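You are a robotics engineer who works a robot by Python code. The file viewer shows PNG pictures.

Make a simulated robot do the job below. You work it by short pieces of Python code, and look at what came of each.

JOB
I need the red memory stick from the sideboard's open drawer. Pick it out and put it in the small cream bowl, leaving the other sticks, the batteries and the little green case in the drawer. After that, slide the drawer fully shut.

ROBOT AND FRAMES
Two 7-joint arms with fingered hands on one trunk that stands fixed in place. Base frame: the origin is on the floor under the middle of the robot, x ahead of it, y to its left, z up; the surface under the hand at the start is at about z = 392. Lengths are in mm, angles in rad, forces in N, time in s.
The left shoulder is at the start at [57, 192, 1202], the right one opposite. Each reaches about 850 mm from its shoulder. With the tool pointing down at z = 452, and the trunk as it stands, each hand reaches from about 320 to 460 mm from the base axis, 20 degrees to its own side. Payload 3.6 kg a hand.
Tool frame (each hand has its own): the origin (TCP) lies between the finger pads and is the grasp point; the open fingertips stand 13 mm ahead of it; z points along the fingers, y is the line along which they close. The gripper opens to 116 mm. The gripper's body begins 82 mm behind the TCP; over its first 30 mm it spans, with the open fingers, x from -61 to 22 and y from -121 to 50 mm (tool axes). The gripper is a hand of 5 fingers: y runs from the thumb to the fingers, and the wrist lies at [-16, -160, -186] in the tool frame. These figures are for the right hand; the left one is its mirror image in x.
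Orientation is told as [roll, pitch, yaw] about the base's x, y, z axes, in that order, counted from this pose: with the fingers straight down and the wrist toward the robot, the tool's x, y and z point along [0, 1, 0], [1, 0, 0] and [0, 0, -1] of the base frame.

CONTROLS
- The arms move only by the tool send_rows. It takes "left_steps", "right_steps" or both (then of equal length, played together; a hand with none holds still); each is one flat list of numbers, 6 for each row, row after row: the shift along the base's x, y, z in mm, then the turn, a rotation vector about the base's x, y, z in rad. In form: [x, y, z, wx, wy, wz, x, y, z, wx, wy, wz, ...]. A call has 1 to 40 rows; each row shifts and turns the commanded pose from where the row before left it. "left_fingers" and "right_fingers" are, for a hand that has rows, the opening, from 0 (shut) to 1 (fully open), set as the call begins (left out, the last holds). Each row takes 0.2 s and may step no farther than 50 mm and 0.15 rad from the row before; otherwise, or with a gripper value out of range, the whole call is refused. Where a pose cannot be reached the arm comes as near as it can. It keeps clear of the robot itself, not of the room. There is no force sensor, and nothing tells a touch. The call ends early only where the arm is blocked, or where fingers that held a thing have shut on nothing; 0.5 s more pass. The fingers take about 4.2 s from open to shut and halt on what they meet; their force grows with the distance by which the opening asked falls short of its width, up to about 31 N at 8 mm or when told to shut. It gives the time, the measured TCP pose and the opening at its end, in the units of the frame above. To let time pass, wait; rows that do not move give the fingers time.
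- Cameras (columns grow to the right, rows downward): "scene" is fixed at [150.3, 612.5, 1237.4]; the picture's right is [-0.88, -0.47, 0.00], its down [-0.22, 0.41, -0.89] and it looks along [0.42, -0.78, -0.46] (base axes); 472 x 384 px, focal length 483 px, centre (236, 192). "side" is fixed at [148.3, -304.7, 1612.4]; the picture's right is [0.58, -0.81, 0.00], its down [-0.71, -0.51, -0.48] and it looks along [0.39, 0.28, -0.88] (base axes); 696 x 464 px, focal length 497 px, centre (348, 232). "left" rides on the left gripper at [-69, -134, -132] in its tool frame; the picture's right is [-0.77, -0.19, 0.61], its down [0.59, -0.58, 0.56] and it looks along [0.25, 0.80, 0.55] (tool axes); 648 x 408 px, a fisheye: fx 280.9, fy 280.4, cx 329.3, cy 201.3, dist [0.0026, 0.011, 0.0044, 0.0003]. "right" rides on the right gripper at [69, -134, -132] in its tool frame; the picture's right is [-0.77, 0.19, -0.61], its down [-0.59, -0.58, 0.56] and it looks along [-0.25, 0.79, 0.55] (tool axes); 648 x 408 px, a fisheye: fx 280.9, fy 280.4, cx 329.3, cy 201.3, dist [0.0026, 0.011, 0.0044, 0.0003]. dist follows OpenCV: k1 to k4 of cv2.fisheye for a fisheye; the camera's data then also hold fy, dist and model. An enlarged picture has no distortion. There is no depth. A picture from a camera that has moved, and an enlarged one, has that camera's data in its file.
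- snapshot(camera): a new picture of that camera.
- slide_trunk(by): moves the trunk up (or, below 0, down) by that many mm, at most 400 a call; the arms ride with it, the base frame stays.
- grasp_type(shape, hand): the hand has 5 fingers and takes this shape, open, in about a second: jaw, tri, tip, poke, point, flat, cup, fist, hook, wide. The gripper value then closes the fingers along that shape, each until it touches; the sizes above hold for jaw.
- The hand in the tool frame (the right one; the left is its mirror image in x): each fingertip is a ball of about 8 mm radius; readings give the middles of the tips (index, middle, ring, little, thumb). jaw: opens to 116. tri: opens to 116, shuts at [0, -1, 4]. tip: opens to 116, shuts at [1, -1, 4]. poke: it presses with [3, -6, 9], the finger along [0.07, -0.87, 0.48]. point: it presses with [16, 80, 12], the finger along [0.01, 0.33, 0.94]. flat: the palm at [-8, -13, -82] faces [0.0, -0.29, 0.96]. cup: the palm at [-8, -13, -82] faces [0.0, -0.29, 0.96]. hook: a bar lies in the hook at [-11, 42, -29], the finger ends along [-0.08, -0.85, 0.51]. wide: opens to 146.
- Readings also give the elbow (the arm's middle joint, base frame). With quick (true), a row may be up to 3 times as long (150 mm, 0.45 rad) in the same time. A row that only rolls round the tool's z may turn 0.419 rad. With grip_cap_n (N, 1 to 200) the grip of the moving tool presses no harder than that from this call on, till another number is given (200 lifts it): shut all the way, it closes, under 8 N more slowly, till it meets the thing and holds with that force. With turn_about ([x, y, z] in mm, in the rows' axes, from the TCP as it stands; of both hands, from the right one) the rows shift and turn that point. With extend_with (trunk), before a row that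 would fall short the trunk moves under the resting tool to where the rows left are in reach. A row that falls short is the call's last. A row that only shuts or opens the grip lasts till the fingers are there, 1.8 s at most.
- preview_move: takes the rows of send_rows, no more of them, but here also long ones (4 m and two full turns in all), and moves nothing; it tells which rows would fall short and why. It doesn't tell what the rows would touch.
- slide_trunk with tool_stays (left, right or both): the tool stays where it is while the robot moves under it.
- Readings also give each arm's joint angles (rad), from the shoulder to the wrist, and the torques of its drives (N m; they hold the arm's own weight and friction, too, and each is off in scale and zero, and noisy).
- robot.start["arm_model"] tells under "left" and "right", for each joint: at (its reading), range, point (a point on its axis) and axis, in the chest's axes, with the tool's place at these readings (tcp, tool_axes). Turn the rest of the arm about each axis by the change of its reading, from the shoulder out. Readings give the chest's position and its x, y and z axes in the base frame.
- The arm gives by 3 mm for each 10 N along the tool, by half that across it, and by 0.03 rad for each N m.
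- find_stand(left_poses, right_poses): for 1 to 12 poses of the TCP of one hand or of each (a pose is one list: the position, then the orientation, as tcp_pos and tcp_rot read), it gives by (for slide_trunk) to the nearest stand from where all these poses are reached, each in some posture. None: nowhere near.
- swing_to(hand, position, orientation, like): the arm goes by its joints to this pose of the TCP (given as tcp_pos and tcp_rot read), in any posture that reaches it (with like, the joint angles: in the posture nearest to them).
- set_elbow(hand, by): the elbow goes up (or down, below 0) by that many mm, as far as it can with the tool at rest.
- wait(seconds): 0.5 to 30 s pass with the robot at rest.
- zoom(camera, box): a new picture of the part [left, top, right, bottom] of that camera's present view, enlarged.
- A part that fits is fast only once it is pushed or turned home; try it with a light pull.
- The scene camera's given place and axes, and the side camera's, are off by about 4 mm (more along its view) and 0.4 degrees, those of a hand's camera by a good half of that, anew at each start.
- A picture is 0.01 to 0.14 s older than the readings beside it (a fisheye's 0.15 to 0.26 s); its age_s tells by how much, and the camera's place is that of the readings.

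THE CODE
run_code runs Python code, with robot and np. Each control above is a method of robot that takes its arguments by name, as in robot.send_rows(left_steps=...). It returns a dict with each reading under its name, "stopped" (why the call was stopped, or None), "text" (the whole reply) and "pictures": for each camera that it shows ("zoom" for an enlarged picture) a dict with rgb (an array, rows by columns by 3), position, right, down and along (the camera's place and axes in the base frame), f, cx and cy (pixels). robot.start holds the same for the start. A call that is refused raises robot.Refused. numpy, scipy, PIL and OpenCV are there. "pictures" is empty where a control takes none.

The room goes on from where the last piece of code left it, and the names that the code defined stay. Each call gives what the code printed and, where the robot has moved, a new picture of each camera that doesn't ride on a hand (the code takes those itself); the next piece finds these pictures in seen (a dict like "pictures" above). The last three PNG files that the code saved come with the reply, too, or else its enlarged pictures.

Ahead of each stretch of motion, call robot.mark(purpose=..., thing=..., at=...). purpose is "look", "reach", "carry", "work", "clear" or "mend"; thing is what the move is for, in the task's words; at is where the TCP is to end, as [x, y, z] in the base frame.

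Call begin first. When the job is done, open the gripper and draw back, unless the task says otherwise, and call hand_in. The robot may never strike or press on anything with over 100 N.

Request:
begin()

```text
The code runs in /workdir/runs/start0.
time_s: 0.0
left_tcp_pos: [485.6, 81.1, 1029.0]
left_tcp_rot: [0.001, 0.0, 0.002]
left_grip_width: 115.8
left_shape: jaw
left_fingertips: [[-9.0, 66.2, 5.2], [9.8, 66.2, 4.5], [28.0, 66.3, 0.7], [44.6, 65.3, -19.7], [0.0, -66.6, 3.2]]
left_joint angles: [0.613, -0.25, -0.052, 2.353, -0.393, -1.993, -0.056]
left_joint torques: [11.56, -3.01, -1.41, 3.79, 0.13, 1.38, 0.07]
left_elbow: [210.3, 92.5, 948.7]
right_tcp_pos: [515.9, -330.1, 1023.6]
right_tcp_rot: [-0.001, 0.0, 0.0]
right_grip_width: 115.9
right_shape: jaw
right_fingertips: [[9.6, 66.3, 4.7], [-10.2, 66.6, 5.3], [-28.5, 65.8, 0.2], [-43.5, 66.0, -20.5], [0.0, -66.9, 4.3]]
right_joint angles: [0.281, 1.405, -0.047, 2.131, 0.979, -1.112, 0.728]
right_joint torques: [6.83, 14.19, 6.37, -0.38, -0.79, 0.87, 0.12]
right_elbow: [112.2, -494.1, 1155.8]
trunk travel left (down, up): [-394.0, 368.0]
chest position: [25.9, -0.8, 1200.5]
chest axes: [[0.9965, -0.0004, -0.0832], [0.0004, 1.0, 0.0003], [0.0832, -0.0004, 0.9965]]
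at 0 s; pictures: scene, side
```

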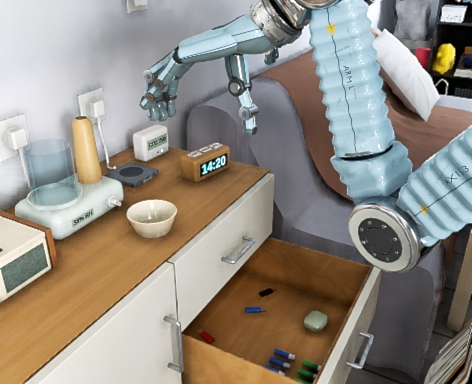

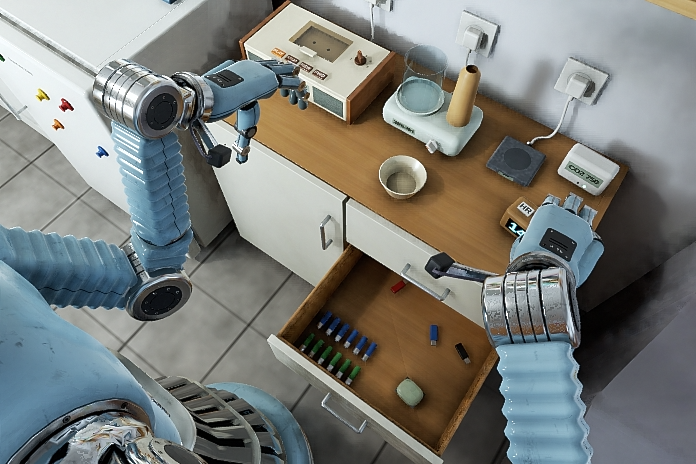

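```python
import numpy as np
from PIL import Image
print(robot.start.keys())
print(robot.start['arm_model'])
for k,v in robot.start['pictures'].items():
    print(k,{a:b for a,b in v.items() if a!='rgb'})
z1=robot.zoom(camera='side',box=[260,230,520,464])
z2=robot.zoom(camera='scene',box=[160,220,400,384])
z3=robot.zoom(camera='side',box=[360,255,450,315])
print(z1['text'])
```

```text
dict_keys(['stopped', 'text', 'time_s', 'left_tcp_pos', 'left_tcp_rot', 'left_grip_width', 'left_shape', 'left_fingertips', 'left_joint angles', 'left_joint torques', 'left_elbow', 'right_tcp_pos', 'right_tcp_rot', 'right_grip_width', 'right_shape', 'right_fingertips', 'right_joint angles', 'right_joint torques', 'right_elbow', 'trunk travel left (down, up)', 'chest position', 'chest axes', 'pictures', 'arm_model'])
{'left': {'at': [0.61209, -0.24941, -0.05219, 2.35183, -0.3934, -1.99386, -0.05585], 'range': [[-1.15192, 2.96706], [-0.40143, 2.56563], [-2.56563, 2.56563], [0.03491, 2.51327], [-2.86234, 2.86234], [-2.00713, 2.00713], [-3.00197, 3.00197]], 'point': [[19.7, 125.0, 0.1], [31.2, 191.9, 3.5], [77.1, 164.5, -73.3], [207.6, 94.2, -236.4], [254.8, 88.3, -152.2], [298.7, 98.3, 38.4], [342.5, 98.3, 5.1]], 'axis': [[0.0001, -0.9554, -0.2952], [0.8183, -0.1697, 0.5492], [-0.4903, 0.2928, 0.8209], [-0.3423, -0.9309, 0.1276], [-0.224, -0.051, -0.9733], [0.0335, -0.9984, 0.0446], [-0.7961, 0.0003, 0.6051]], 'slides': [False, False, False, False, False, False, False], 'tcp': [473.7, 82.1, -134.0], 'tool_axes': [[0.0002, 1.0, -0.0002], [0.9965, -0.0002, 0.083], [0.083, -0.0003, -0.9965]]}, 'right': {'at': [0.28065, 1.40569, -0.04782, 2.13035, 0.97965, -1.1116, 0.72833], 'range': [[-1.15192, 2.96706], [-0.40143, 2.56563], [-2.56563, 2.56563], [0.03491, 2.51327], [-2.86234, 2.86234], [-2.00713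, 2.00713], [-3.00197, 3.00197]], 'point': [[19.7, -124.2, 0.1], [25.2, -192.0, 0.9], [36.9, -283.8, -12.9], [92.3, -495.5, -38.6], [180.2, -463.3, -14.6], [328.6, -346.4, 37.1], [372.4, -346.4, 3.8]], 'axis': [[-0.0001, -0.9552, 0.2958], [-0.9608, -0.0819, -0.2649], [0.1243, -0.9813, -0.1472], [-0.2016, -0.1702, 0.9646], [0.7575, 0.5972, 0.2637], [0.4033, -0.7457, 0.5304], [0.796, -0.0001, -0.6053]], 'slides': [False, False, False, False, False, False, False], 'tcp': [503.6, -330.2, -135.4], 'tool_axes': [[-0.0005, 1.0, -0.0008], [0.9966, 0.0006, 0.0828], [0.0828, -0.0008, -0.9966]]}}
scene {'position': array([ 150.3,  612.5, 1237.4]), 'right': array([-0.8805, -0.4741,  0.    ]), 'down': array([-0.2184,  0.4057, -0.8875]), 'along': array([ 0.4208, -0.7815, -0.4607]), 'f': 483.4, 'cx': 236.0, 'cy': 192.0, 'age_s': 0.042}
right {'position': array([ 380.3, -263.1, 1157.4]), 'right': array([ 0.1879, -0.769 ,  0.6109]), 'down': array([-0.5767, -0.5899, -0.5652]), 'along': array([ 0.795 , -0.2461, -0.5543]), 'f': 280.9, 'cx': 329.3, 'cy': 201.3, 'fy': 280.4, 'dist': array([0.0026, 0.011 , 0.0044, 0.0003]), 'model': 'fisheye', 'age_s': 0.194}
left {'position': array([ 352.1,   12.5, 1159.9]), 'right': array([-0.1874, -0.7695, -0.6105]), 'down': array([-0.5774,  0.5891, -0.5653]), 'along': array([ 0.7947,  0.2466, -0.5547]), 'f': 280.9, 'cx': 329.3, 'cy': 201.3, 'fy': 280.4, 'dist': array([0.0026, 0.011 , 0.0044, 0.0003]), 'model': 'fisheye', 'age_s': 0.197}
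side {'position': array([ 148.3, -304.7, 1612.4]), 'right': array([ 0.5832, -0.8123,  0.    ]), 'down': array([-0.7133, -0.5121, -0.4785]), 'along': array([ 0.3887,  0.279 , -0.8781]), 'f': 496.6, 'cx': 348.0, 'cy': 232.0, 'age_s': 0.055}
1.98 times; it has an f, cx and cy of its own
at 0 s; pictures: 002_zoom.png, 003_zoom.png, 004_zoom.png
```

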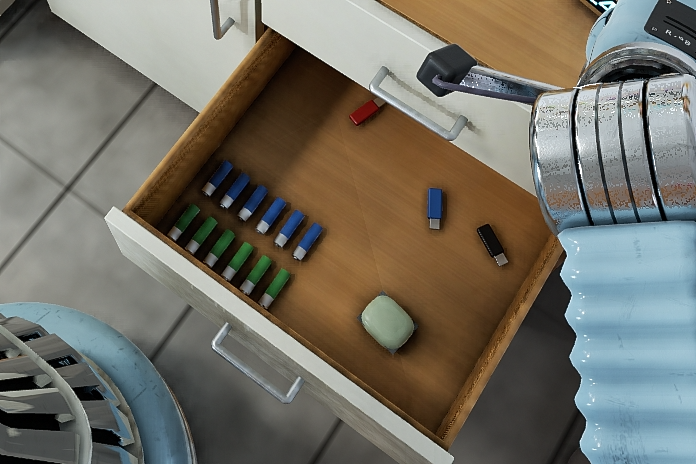

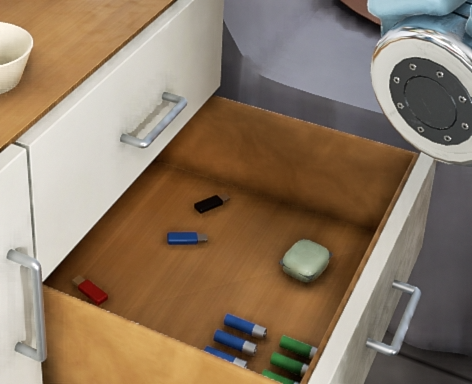

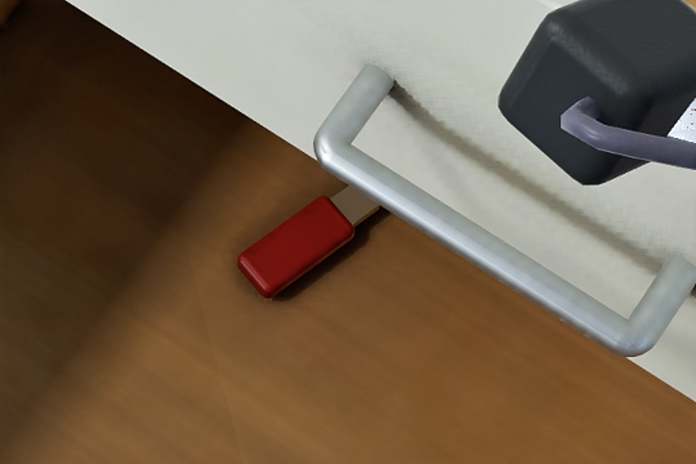

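```python
import cv2
from scipy.spatial.transform import Rotation as Rot
def ray(p,u,v):
    if p.get('model')=='fisheye':
        K=np.array([[p['f'],0,p['cx']],[0,p['fy'],p['cy']],[0,0,1]])
        xy=cv2.fisheye.undistortPoints(np.array([[[u,v]]],float),K,np.array(p['dist']))[0,0]
    else:
        xy=[(u-p['cx'])/p['f'],(v-p['cy'])/p['f']]
    d=np.array(p['right'])*xy[0]+np.array(p['down'])*xy[1]+np.array(p['along'])
    return np.array(p['position']),d/np.linalg.norm(d)
def tri(*obs):
    A=np.zeros((3,3));b=np.zeros(3);rs=[]
    for p,u,v in obs:
        o,d=ray(p,u,v);M=np.eye(3)-np.outer(d,d);A+=M;b+=M@o;rs.append((o,M))
    X=np.linalg.solve(A,b)
    return X.round(1),[round(float(np.linalg.norm(M@(X-o))),1) for o,M in rs]
def onz(p,u,v,z):
    o,d=ray(p,u,v);return (o+d*(z-o[2])/d[2]).round(1)
def proj(p,X):
    X=np.atleast_2d(X)-np.array(p['position'])
    c=np.stack([X@np.array(p['right']),X@np.array(p['down']),X@np.array(p['along'])],1)
    if p.get('model')=='fisheye':
        K=np.array([[p['f'],0,p['cx']],[0,p['fy'],p['cy']],[0,0,1]])
        return cv2.fisheye.projectPoints(c[None],np.zeros(3),np.zeros(3),K,np.array(p['dist']))[0][0]
    return np.stack([p['cx']+p['f']*c[:,0]/c[:,2],p['cy']+p['f']*c[:,1]/c[:,2]],1)
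def Z(cam,box): return robot.zoom(camera=cam,box=box)['pictures']['zoom']
A1=z1['pictures']['zoom'];B1=z2['pictures']['zoom'];A2=z3['pictures']['zoom']
B2=Z('scene',[175,310,245,366])
print({a:b for a,b in B2.items() if a!='rgb'},B2['rgb'].shape)
Image.fromarray(B2['rgb']).save('b2.png')
Image.fromarray(robot.start['pictures']['left']['rgb']).save('l.png')
Image.fromarray(robot.start['pictures']['right']['rgb']).save('r.png')
```

```text
{'position': array([ 150.3,  612.5, 1237.4]), 'right': array([-0.8805, -0.4741,  0.    ]), 'down': array([-0.2184,  0.4057, -0.8875]), 'along': array([ 0.4208, -0.7815, -0.4607]), 'f': 3259.5, 'cx': 411.3, 'cy': -792.5, 'age_s': 0.042} (384, 472, 3)
at 0 s; pictures: b2.png, l.png, r.png
```

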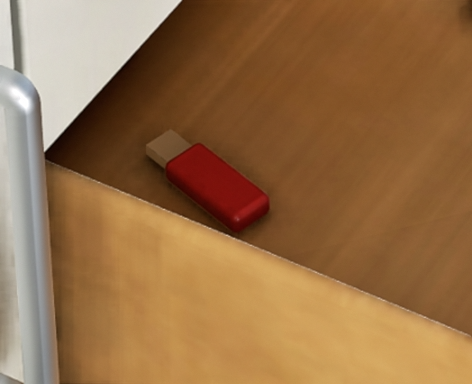

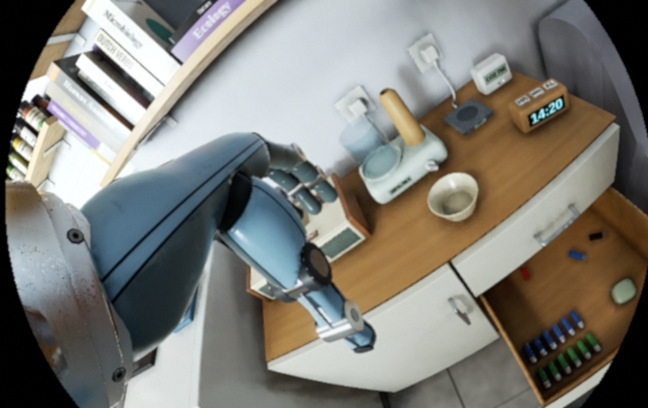

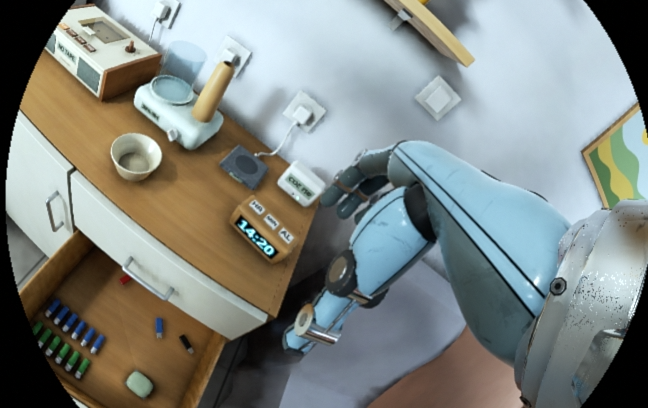

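```python
S=robot.start['pictures']
print('stick',tri((A2,238,260),(B2,235,222)),tri((A2,268,293),(B2,268,198)),tri((A2,323,196),(B2,167,162)),tri((A2,354,230),(B2,200,143)))
print('up handle',tri((A1,376,87),(B1,141,143)),tri((A1,451,136),(B1,182,101)))
print('up handle feet',tri((A1,384,70),(B1,124,138)),tri((A1,462,120),(B1,165,96)))
print('low handle',tri((A1,216,345),(B1,392,350)),tri((A1,285,400),(B1,416,290)))
print('blue',tri((A1,435,203),(B1,182,237)),'black',tri((A1,489,239),(B1,208,203)),'case',tri((A1,387,321),(B1,305,256)))
A3=Z('side',[330,130,480,270]);B3=Z('scene',[110,160,290,340])
R3=Z('right',[20,110,280,400])
Image.fromarray(A3['rgb']).save('a3.png');Image.fromarray(B3['rgb']).resize((944,768),Image.LANCZOS).save('b3.png');Image.fromarray(R3['rgb']).save('r3.png')
```

```text
stick (array([ 612.1, -108.6,  394. ]), [3.1, 3.1]) (array([ 607.6, -123.5,  394.7]), [3.3, 3.3]) (array([ 647.4, -119.8,  396.7]), [3.4, 3.4]) (array([ 643.3, -135. ,  395.2]), [3.7, 3.7])
up handle (array([ 573.7, -148.9,  615.2]), [2.7, 2.7]) (array([ 571.3, -245.4,  616.4]), [3.2, 3.2])
up handle feet (array([ 594.4, -145.7,  617.6]), [3.5, 3.5]) (array([ 594.3, -245.7,  616.3]), [3.1, 3.1])
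low handle (array([ 270.9, -147.2,  452.1]), [2.8, 2.8]) (array([ 269.6, -243.9,  454.5]), [1.8, 1.8])
blue (array([ 576.2, -261.5,  393.4]), [3.8, 3.8]) black (array([ 575.5, -339.9,  394.1]), [4.0, 4.0]) case (array([ 416. , -289.5,  406.3]), [2.7, 2.7])
at 0 s; pictures: a3.png, b3.png, r3.png
```

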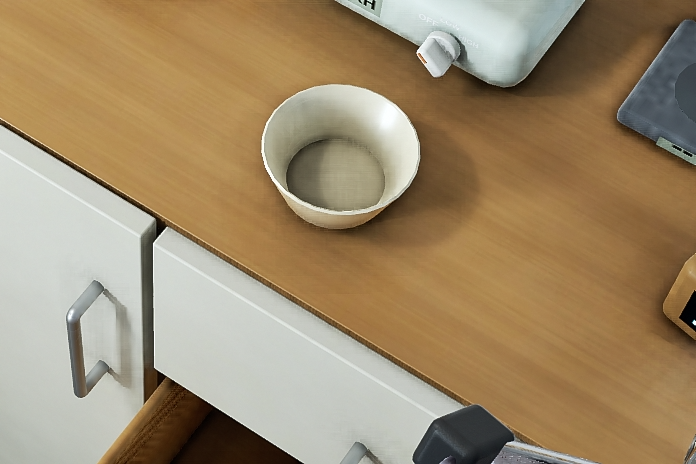

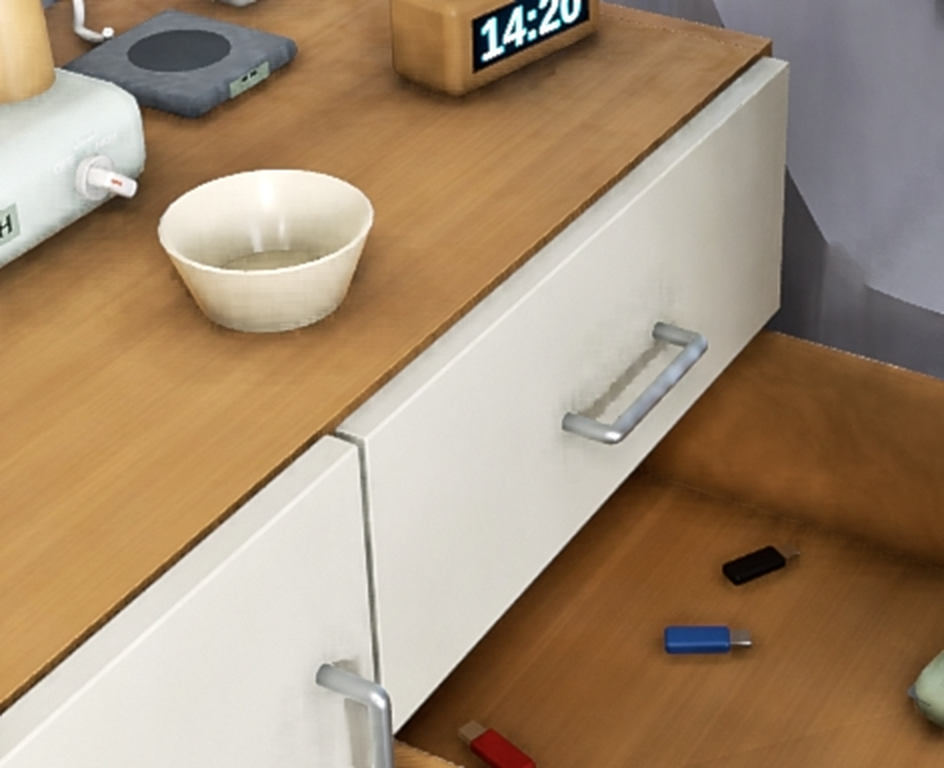

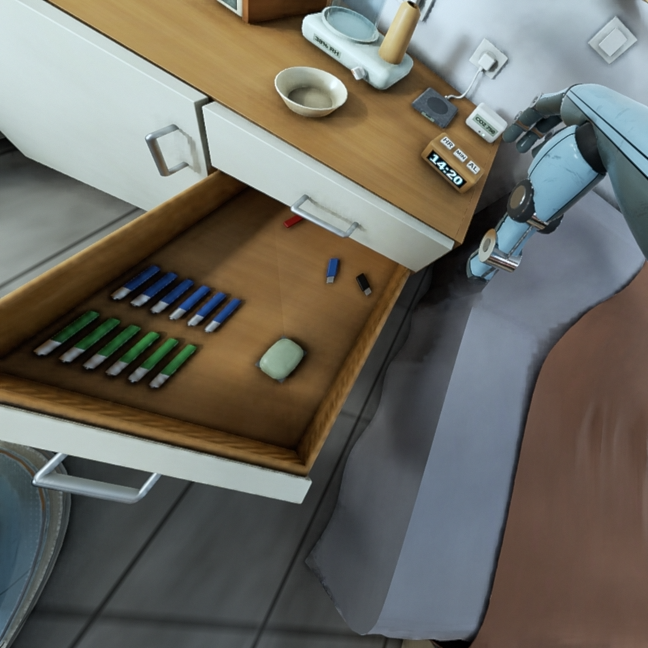

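```python
print('upper face top-left front corner',tri((A3,154,243),(B3,362/2,439/2),(R3,202,107)))
print('upper face top-left back corner',tri((A3,167,228),(B3,336/2,429/2),(R3,214,101)))
print('upper face bottom-left corner',tri((A3,154,367),(B3,394/2,733/2),(R3,212,166)))
print('upper face top right front',tri((B3,789/2,63/2),(R3,452,247)))
print('upper face bottom right front',tri((B3,779/2,310/2),(R3,416,271)))
print('bowl rim centre',tri((A3,341,149),(B3,266/2,221/2),(R3,311,88)))
L3=Z('left',[440,150,648,408])
Image.fromarray(L3['rgb']).save('l3.png')
A4=Z('side',[255,290,400,420]);Image.fromarray(A4['rgb']).save('a4.png')
B4=Z('scene',[290,250,420,384]);Image.fromarray(B4['rgb']).resize((944,768),Image.LANCZOS).save('b4.png')
print(R3['rgb'].shape,L3['rgb'].shape)
```

```text
upper face top-left front corner (array([598.6,  24.2, 713. ]), [2.2, 2.6, 0.8])
upper face top-left back corner (array([612.9,  24.2, 714.1]), [1.7, 3.4, 2.3])
upper face bottom-left corner (array([595.7,  22.2, 545.2]), [3.1, 4.2, 1.2])
upper face top right front (array([ 599.1, -416.7,  709.4]), [5.8, 5.8])
upper face bottom right front (array([ 598.1, -416.5,  534.3]), [4.7, 4.7])
bowl rim centre (array([699.2, -46.6, 759. ]), [3.6, 3.1, 2.0])
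(648, 648, 3) (648, 648, 3)
at 0 s; pictures: l3.png, a4.png, b4.png
```

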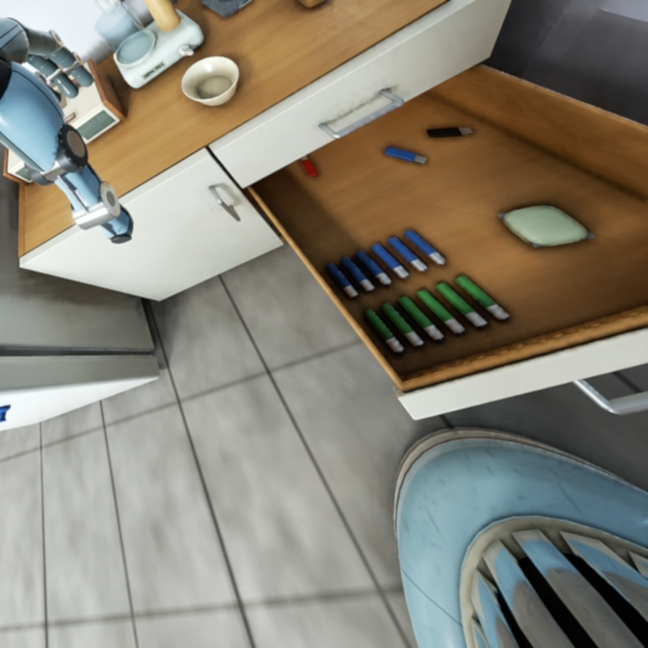

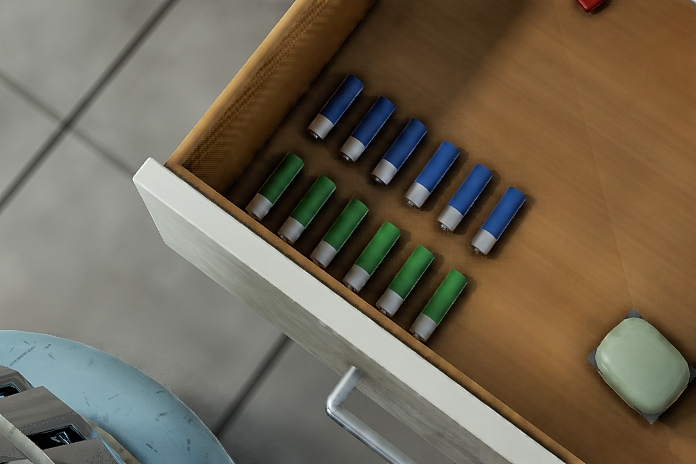

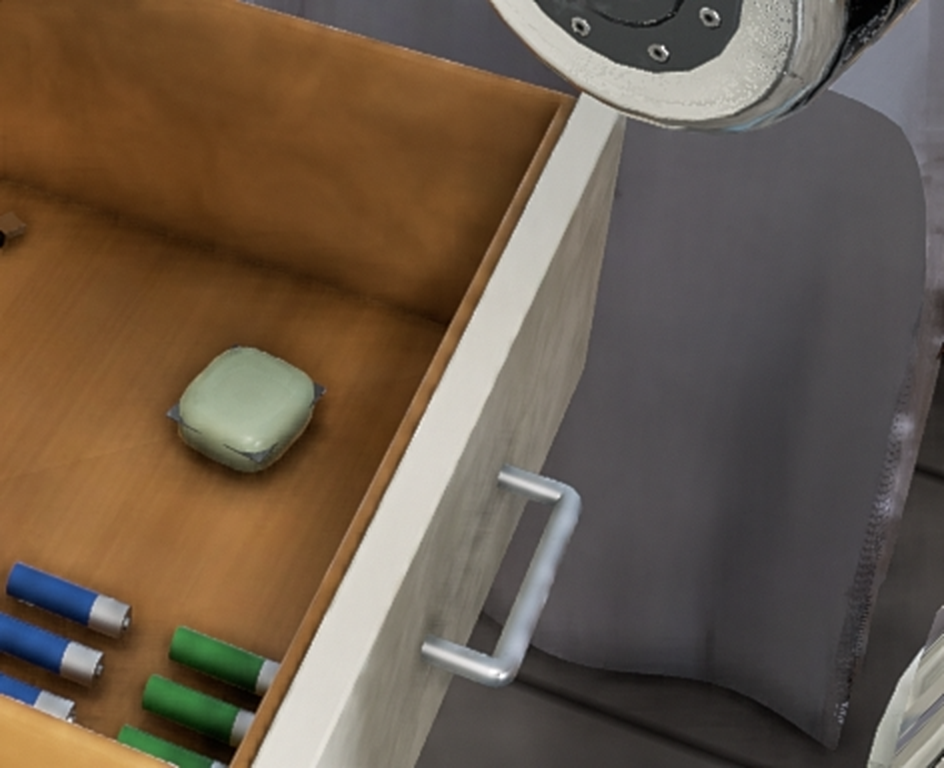

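```python
R0=np.array([[0,1,0],[1,0,0],[0,0,-1]],float).T
def RM(rpy): return Rot.from_euler('xyz',rpy).as_matrix()@R0
def RPY(R): return Rot.from_matrix(R@R0.T).as_euler('xyz')
d2r=np.pi/180
g=[625,-121,400,-50*d2r,0,72*d2r]
pre=[540,-110,470,-50*d2r,0,72*d2r]
up=[500,-130,800,-40*d2r,0,60*d2r]
bowl=[695,-47,750,-15*d2r,0,50*d2r]
p0=[280,-320,500,0,0,0.5];p1=[590,-320,500,0,0,0.5]
for n,ps in dict(g=[g],gpre=[g,pre],bowl=[bowl],all=[g,pre,up,bowl],p0=[p0],p1=[p1],pp=[p0,p1],every=[g,pre,up,bowl,p0,p1]).items():
    r=robot.find_stand(right_poses=ps);print(n,r['text'])
print('front top left outer',tri((A4,133,179),(L3,414,420)))
print('front top left inner',tri((A4,150,158),(L3,398,397)))
print('front top right inner',tri((R3,311,479),(B4,581/2,94/2)))
print('front top right outer',onz(R3,301,503,537))
print('blue batt last',tri((A4,483,243),(B4,110/2,614/2),(L3,438,259),(R3,213,326)))
H1=Z('scene',[125,0,325,150]);Image.fromarray(H1['rgb']).resize((944,768),Image.LANCZOS).save('h1.png')
H2=Z('side',[85,30,325,190]);Image.fromarray(H2['rgb']).resize((1392,928),Image.LANCZOS).save('h2.png')
H3=Z('side',[400,180,660,360]);Image.fromarray(H3['rgb']).resize((1392,928),Image.LANCZOS).save('h3.png')
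```

```text
g by: -300.0
gpre by: -300.0
bowl by: -200.0
all by: None
p0 by: -100.0
p1 by: -300.0
pp by: -300.0
every by: None
front top left outer (array([298.9,  22.4, 540.9]), [0.6, 0.6])
front top left inner (array([315.7,  21.8, 541.4]), [0.1, 0.1])
front top right inner (array([ 314.8, -416.5,  517.8]), [1.0, 1.0])
front top right outer [ 299.4 -413.9  537. ]
blue batt last (array([ 423.3, -158.4,  395.5]), [2.5, 3.4, 3.1, 2.6])
at 0 s; pictures: scene, side, h1.png, h2.png, h3.png
```

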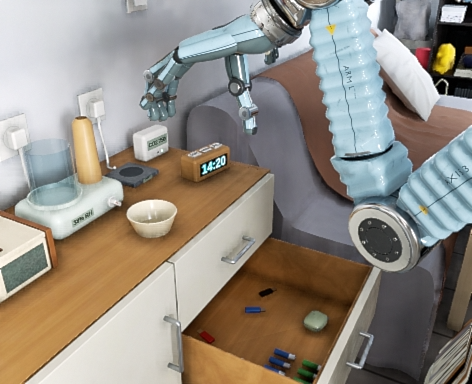

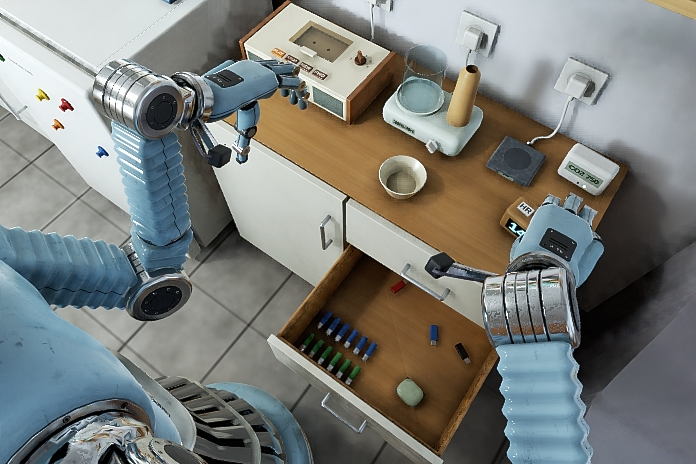

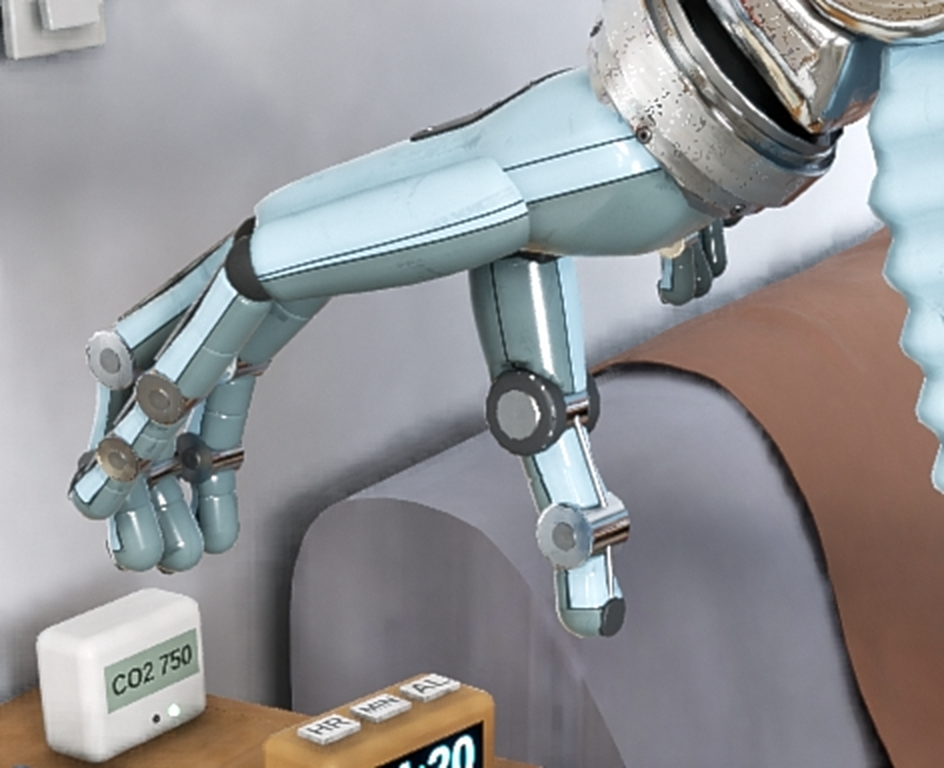

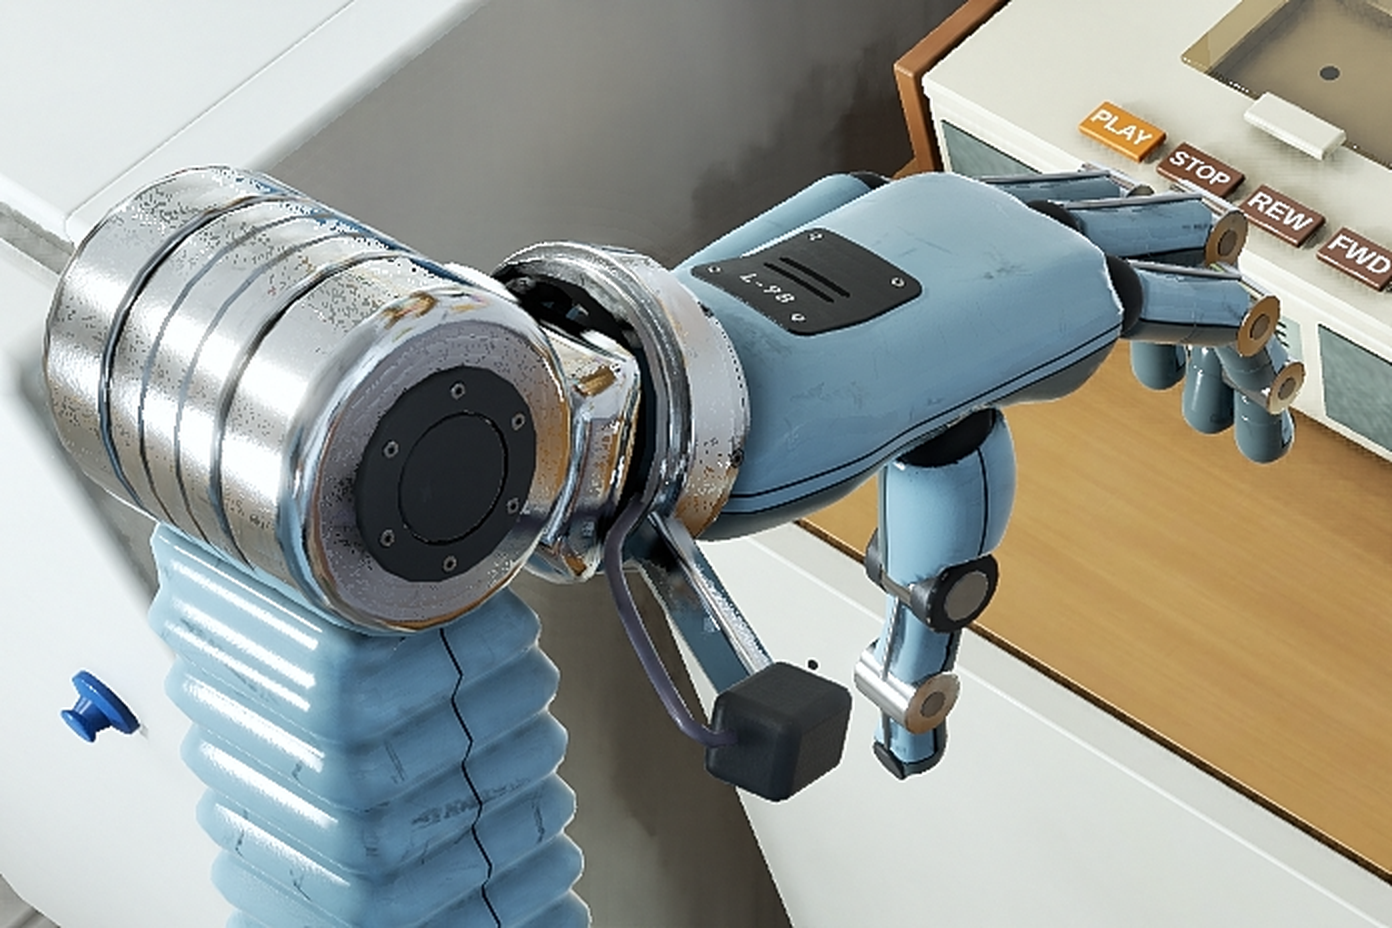

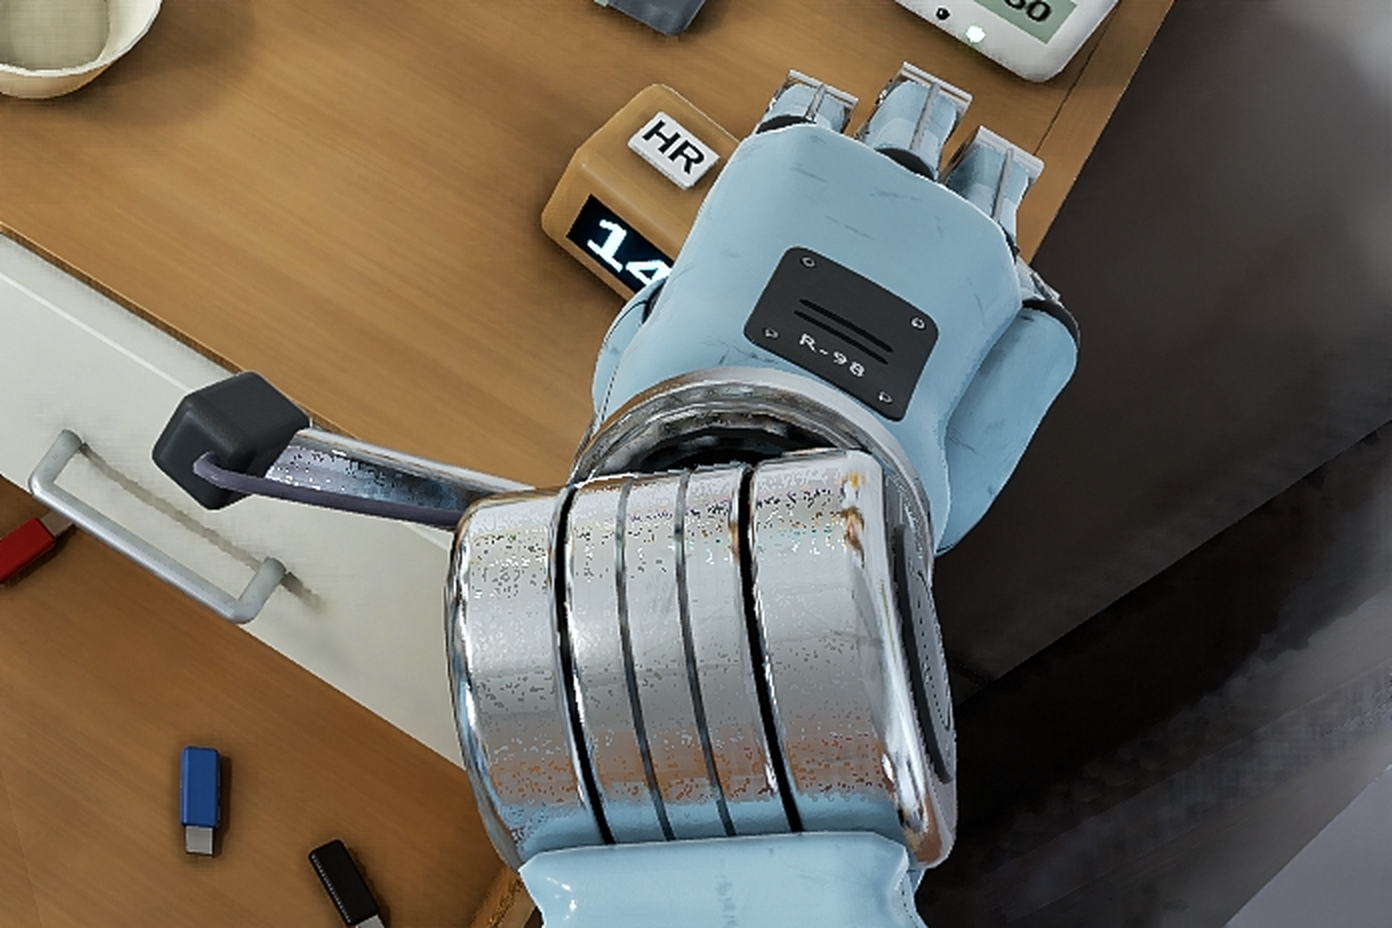

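```python
import time
AM=robot.start['arm_model']
def fk(side,q,chest=None):
    m=AM[side];T=np.eye(4);pts=[];axs=[]
    for i in range(7):
        p=np.array(m['point'][i]);a=np.array(m['axis'][i]);a=a/np.linalg.norm(a)
        pts.append(T[:3,:3]@p+T[:3,3]);axs.append(T[:3,:3]@a)
        R=Rot.from_rotvec(a*(q[i]-m['at'][i])).as_matrix();Ti=np.eye(4);Ti[:3,:3]=R;Ti[:3,3]=p-R@p;T=T@Ti
    P=T[:3,:3]@np.array(m['tcp'])+T[:3,3];R=T[:3,:3]@np.array(m['tool_axes']).T
    pts=np.array(pts);axs=np.array(axs)
    if chest is not None:
        c,C=chest;P=c+C@P;R=C@R;pts=c+pts@C.T;axs=axs@C.T
    return P,R,pts,axs
def chest_of(r): return np.array(r['chest position']),np.array(r['chest axes']).T
ch0=chest_of(robot.start)
print(fk('right',robot.start['right_joint angles'],ch0))
t=time.time();r=robot.find_stand(right_poses=[g]);print(r.keys(),r.get('by'),time.time()-t)
def rowto(P0,Ra,P1,Rb): return list(np.array(P1)-np.array(P0))+list(Rot.from_matrix(Rb@Ra.T).as_rotvec())
st=robot.start
r=robot.preview_move(right_steps=rowto(st['right_tcp_pos'],RM(st['right_tcp_rot']),[520,-120,780],RM(g[3:])));print(r)
r=robot.preview_move(right_steps=rowto(st['right_tcp_pos'],RM(st['right_tcp_rot']),g[:3],RM(g[3:])));print(r)
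```

```text
(array([ 516.47867311, -330.90873641, 1024.00419332]), array([[-7.92901951e-04,  1.00000048e+00,  8.76599176e-04],
       [ 1.00000012e+00,  7.97077864e-04, -6.65945038e-04],
       [-6.87770960e-04,  8.76592761e-04, -1.00000066e+00]]), array([[  45.48969   , -125.00792   , 1198.92335   ],
       [  51.01676174, -192.80987362, 1199.24388432],
       [  61.51617305, -284.59650034, 1184.43130882],
       [ 114.55356449, -496.27949457, 1154.04167332],
       [ 204.11198143, -464.06990398, 1170.78341715],
       [ 356.20772015, -347.16527779, 1210.25378498],
       [ 397.13109204, -347.15228614, 1173.4786684 ]]), array([[ 2.41299799e-02, -9.55363809e-01,  2.94500495e-01],
       [-9.79431678e-01, -8.15084483e-02, -1.84385556e-01],
       [ 1.11491311e-01, -9.81123926e-01, -1.57956039e-01],
       [-1.21745332e-01, -1.71270358e-01,  9.77651042e-01],
       [ 7.76351474e-01,  5.97226177e-01,  2.01276228e-01],
       [ 4.45378782e-01, -7.45882231e-01,  4.95316160e-01],
       [ 7.43710042e-01,  1.36150079e-04, -6.68453334e-01]]))
dict_keys(['stopped', 'text', 'by', 'pictures']) -300.0 0.10779690742492676
{'stopped': None, 'text': 'every row is in reach\nright fingertips at the last pose, as now bent (base frame): [[538.0, -57.0, 771.0], [550.0, -61.0, 785.0], [557.0, -63.0, 802.0], [553.0, -62.0, 828.0], [502.0, -185.0, 778.0]]', 'every row is in reach': '', 'right fingertips at the last pose, as now bent (base frame)': [[538.0, -57.0, 771.0], [550.0, -61.0, 785.0], [557.0, -63.0, 802.0], [553.0, -62.0, 828.0], [502.0, -185.0, 778.0]], 'pictures': {}}
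{'stopped': None, 'text': 'right hand would fall short: row 1 (row 1: the arm is stretched; short by 189.0 mm and 0.419 rad; the last pose is in reach with the trunk moved by -250.0 mm; with extend_with the robot looks for a place from which the rows are in reach)\nright fingertips at the last pose, as now bent (base frame): [[643.0, -58.0, 391.0], [655.0, -62.0, 405.0], [662.0, -64.0, 422.0], [658.0, -63.0, 448.0], [607.0, -186.0, 398.0]]', 'right hand would fall short': 'row 1 (row 1: the arm is stretched; short by 189.0 mm and 0.419 rad; the last pose is in reach with the trunk moved by -250.0 mm; with extend_with the robot looks for a place from which the rows are in reach)', 'right fingertips at the last pose, as now bent (base frame)': [[643.0, -58.0, 391.0], [655.0, -62.0, 405.0], [662.0, -64.0, 422.0], [658.0, -63.0, 448.0], [607.0, -186.0, 398.0]], 'pictures': {}}
at 0 s; pictures: scene, side
```

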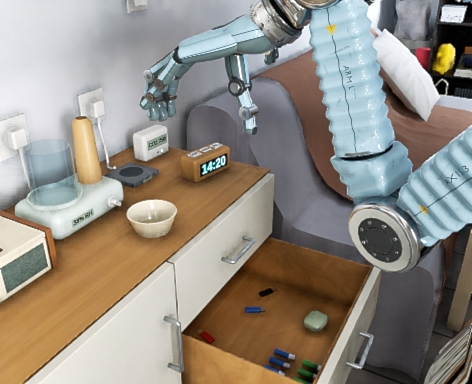

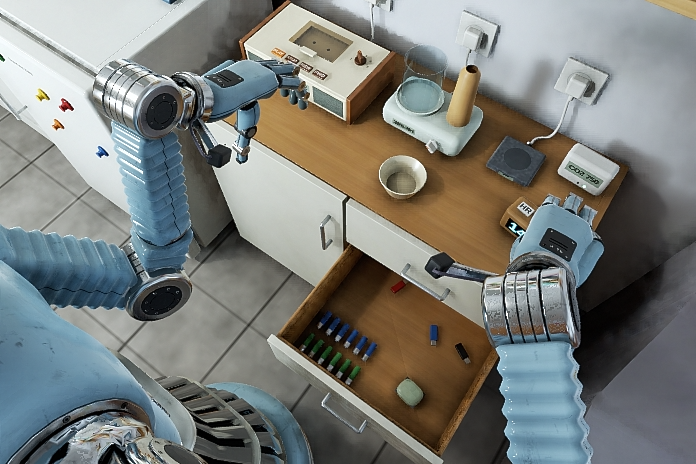

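```python
WR=np.array([-16,-160,-186.]);HA=np.array([0,0.743,0.669])
def pose_dir(o,el,s):
    # hand axis along elevation el in the xz plane
    d=np.array([np.cos(el),0,np.sin(el)]);pitch=-(el+np.arctan2(.669,.743))
    R=RM([0,pitch,0]);W=np.array(o)+d*s
    return list(W-R@WR)+[0,pitch,0],W
for el in [20,0,-20,-40,-60]:
    out=[];last='x'
    for s in range(450,860,10):
        p,W=pose_dir([50,-192,900],el*d2r,s)
        b=robot.find_stand(right_poses=[[float(v) for v in p],g]).get('by')
        if b!=last: out.append((s,b,W.round().tolist()));last=b
        if b is None and s>600:break
    print(el,out)
for el in [20,0,-20,-40,-60]:
    out=[];last='x'
    for s in range(550,700,10):
        p,W=pose_dir([50,-192,1200],el*d2r,s)
        b=robot.find_stand(right_poses=[[float(v) for v in p]]).get('by')
        if b!=last: out.append((s,b));last=b
    print('level0',el,out)
```

```text
20 [(450, -300.0, [473.0, -192.0, 1054.0]), (670, None, [680.0, -192.0, 1129.0])]
0 [(450, -300.0, [500.0, -192.0, 900.0]), (680, None, [730.0, -192.0, 900.0])]
-20 [(450, -300.0, [473.0, -192.0, 746.0]), (670, None, [680.0, -192.0, 671.0])]
-40 [(450, -300.0, [395.0, -192.0, 611.0]), (660, None, [556.0, -192.0, 476.0])]
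-60 [(450, -300.0, [275.0, -192.0, 510.0]), (630, None, [365.0, -192.0, 354.0])]
level0 20 [(550, 100.0), (590, None)]
level0 0 [(550, -100.0), (590, -200.0), (600, None)]
level0 -20 [(550, -200.0), (590, -300.0)]
level0 -40 [(550, -100.0), (570, -200.0), (650, -300.0)]
level0 -60 [(550, -100.0), (590, -200.0)]
at 0 s; pictures: scene, side
```

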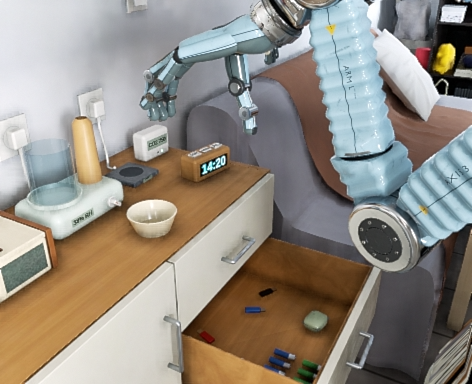

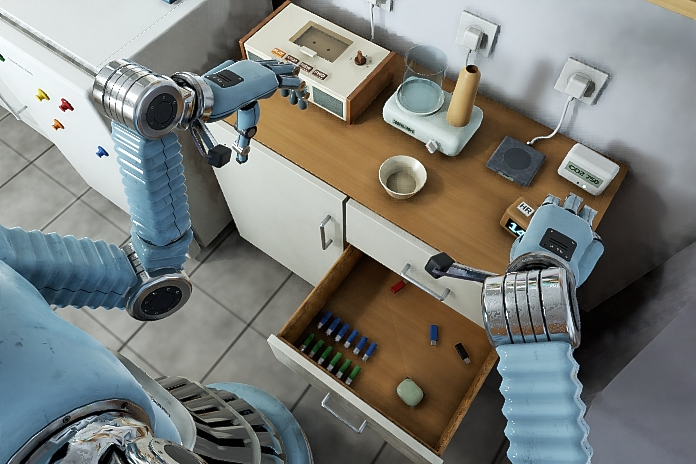

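```python
A5=Z('side',[60,280,340,464]);Image.fromarray(A5['rgb']).resize((1044,696),Image.LANCZOS).save('a5.png')
A6=Z('side',[0,0,330,330]);Image.fromarray(A6['rgb']).resize((1044,696),Image.LANCZOS).save('a6.png')
for z in [0,200,300,400,500]: print(z,onz(S['side'],300,440,z),onz(S['side'],250,387,z),onz(S['side'],200,383,z),onz(S['side'],250,430,z))
print('floor pts',onz(S['side'],200,258,0),onz(S['side'],232,228,0),onz(S['side'],130,232,0),onz(S['side'],20,115,0))
print('sideboard left end',onz(L3,20,258,713))
print('sofa floor',onz(R3,310,560,100),onz(R3,400,370,100),onz(R3,400,370,500),onz(R3,310,560,500))
```

```text
0 [198.5 -90.9   0. ] [228.3 133.9   0. ] [145.1 270.8   0. ] [132.  50.   0.]
200 [ 192.3 -117.4  200. ] [218.4  79.5 200. ] [145.5 199.5 200. ] [134.   6. 200.]
300 [ 189.1 -130.7  300. ] [213.4  52.3 300. ] [145.7 163.8 300. ] [135.1 -16.  300. ]
400 [ 186.  -143.9  400. ] [208.4  25.1 400. ] [145.9 128.1 400. ] [136.1 -38.  400. ]
500 [ 182.9 -157.2  500. ] [203.5  -2.1 500. ] [146.1  92.4 500. ] [137.1 -60.  500. ]
floor pts [465.3 577.7  -0. ] [624.5 567.4   0. ] [391.9 862.4   0. ] [ 509.7 1667.5    0. ]
sideboard left end [618.1 488.9 713. ]
sofa floor [ 183.  -593.2  100. ] [ 490.7 -618.2  100. ] [ 448.9 -483.9  500. ] [ 257.6 -468.3  500. ]
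at 0 s; pictures: a5.png, a6.png
```

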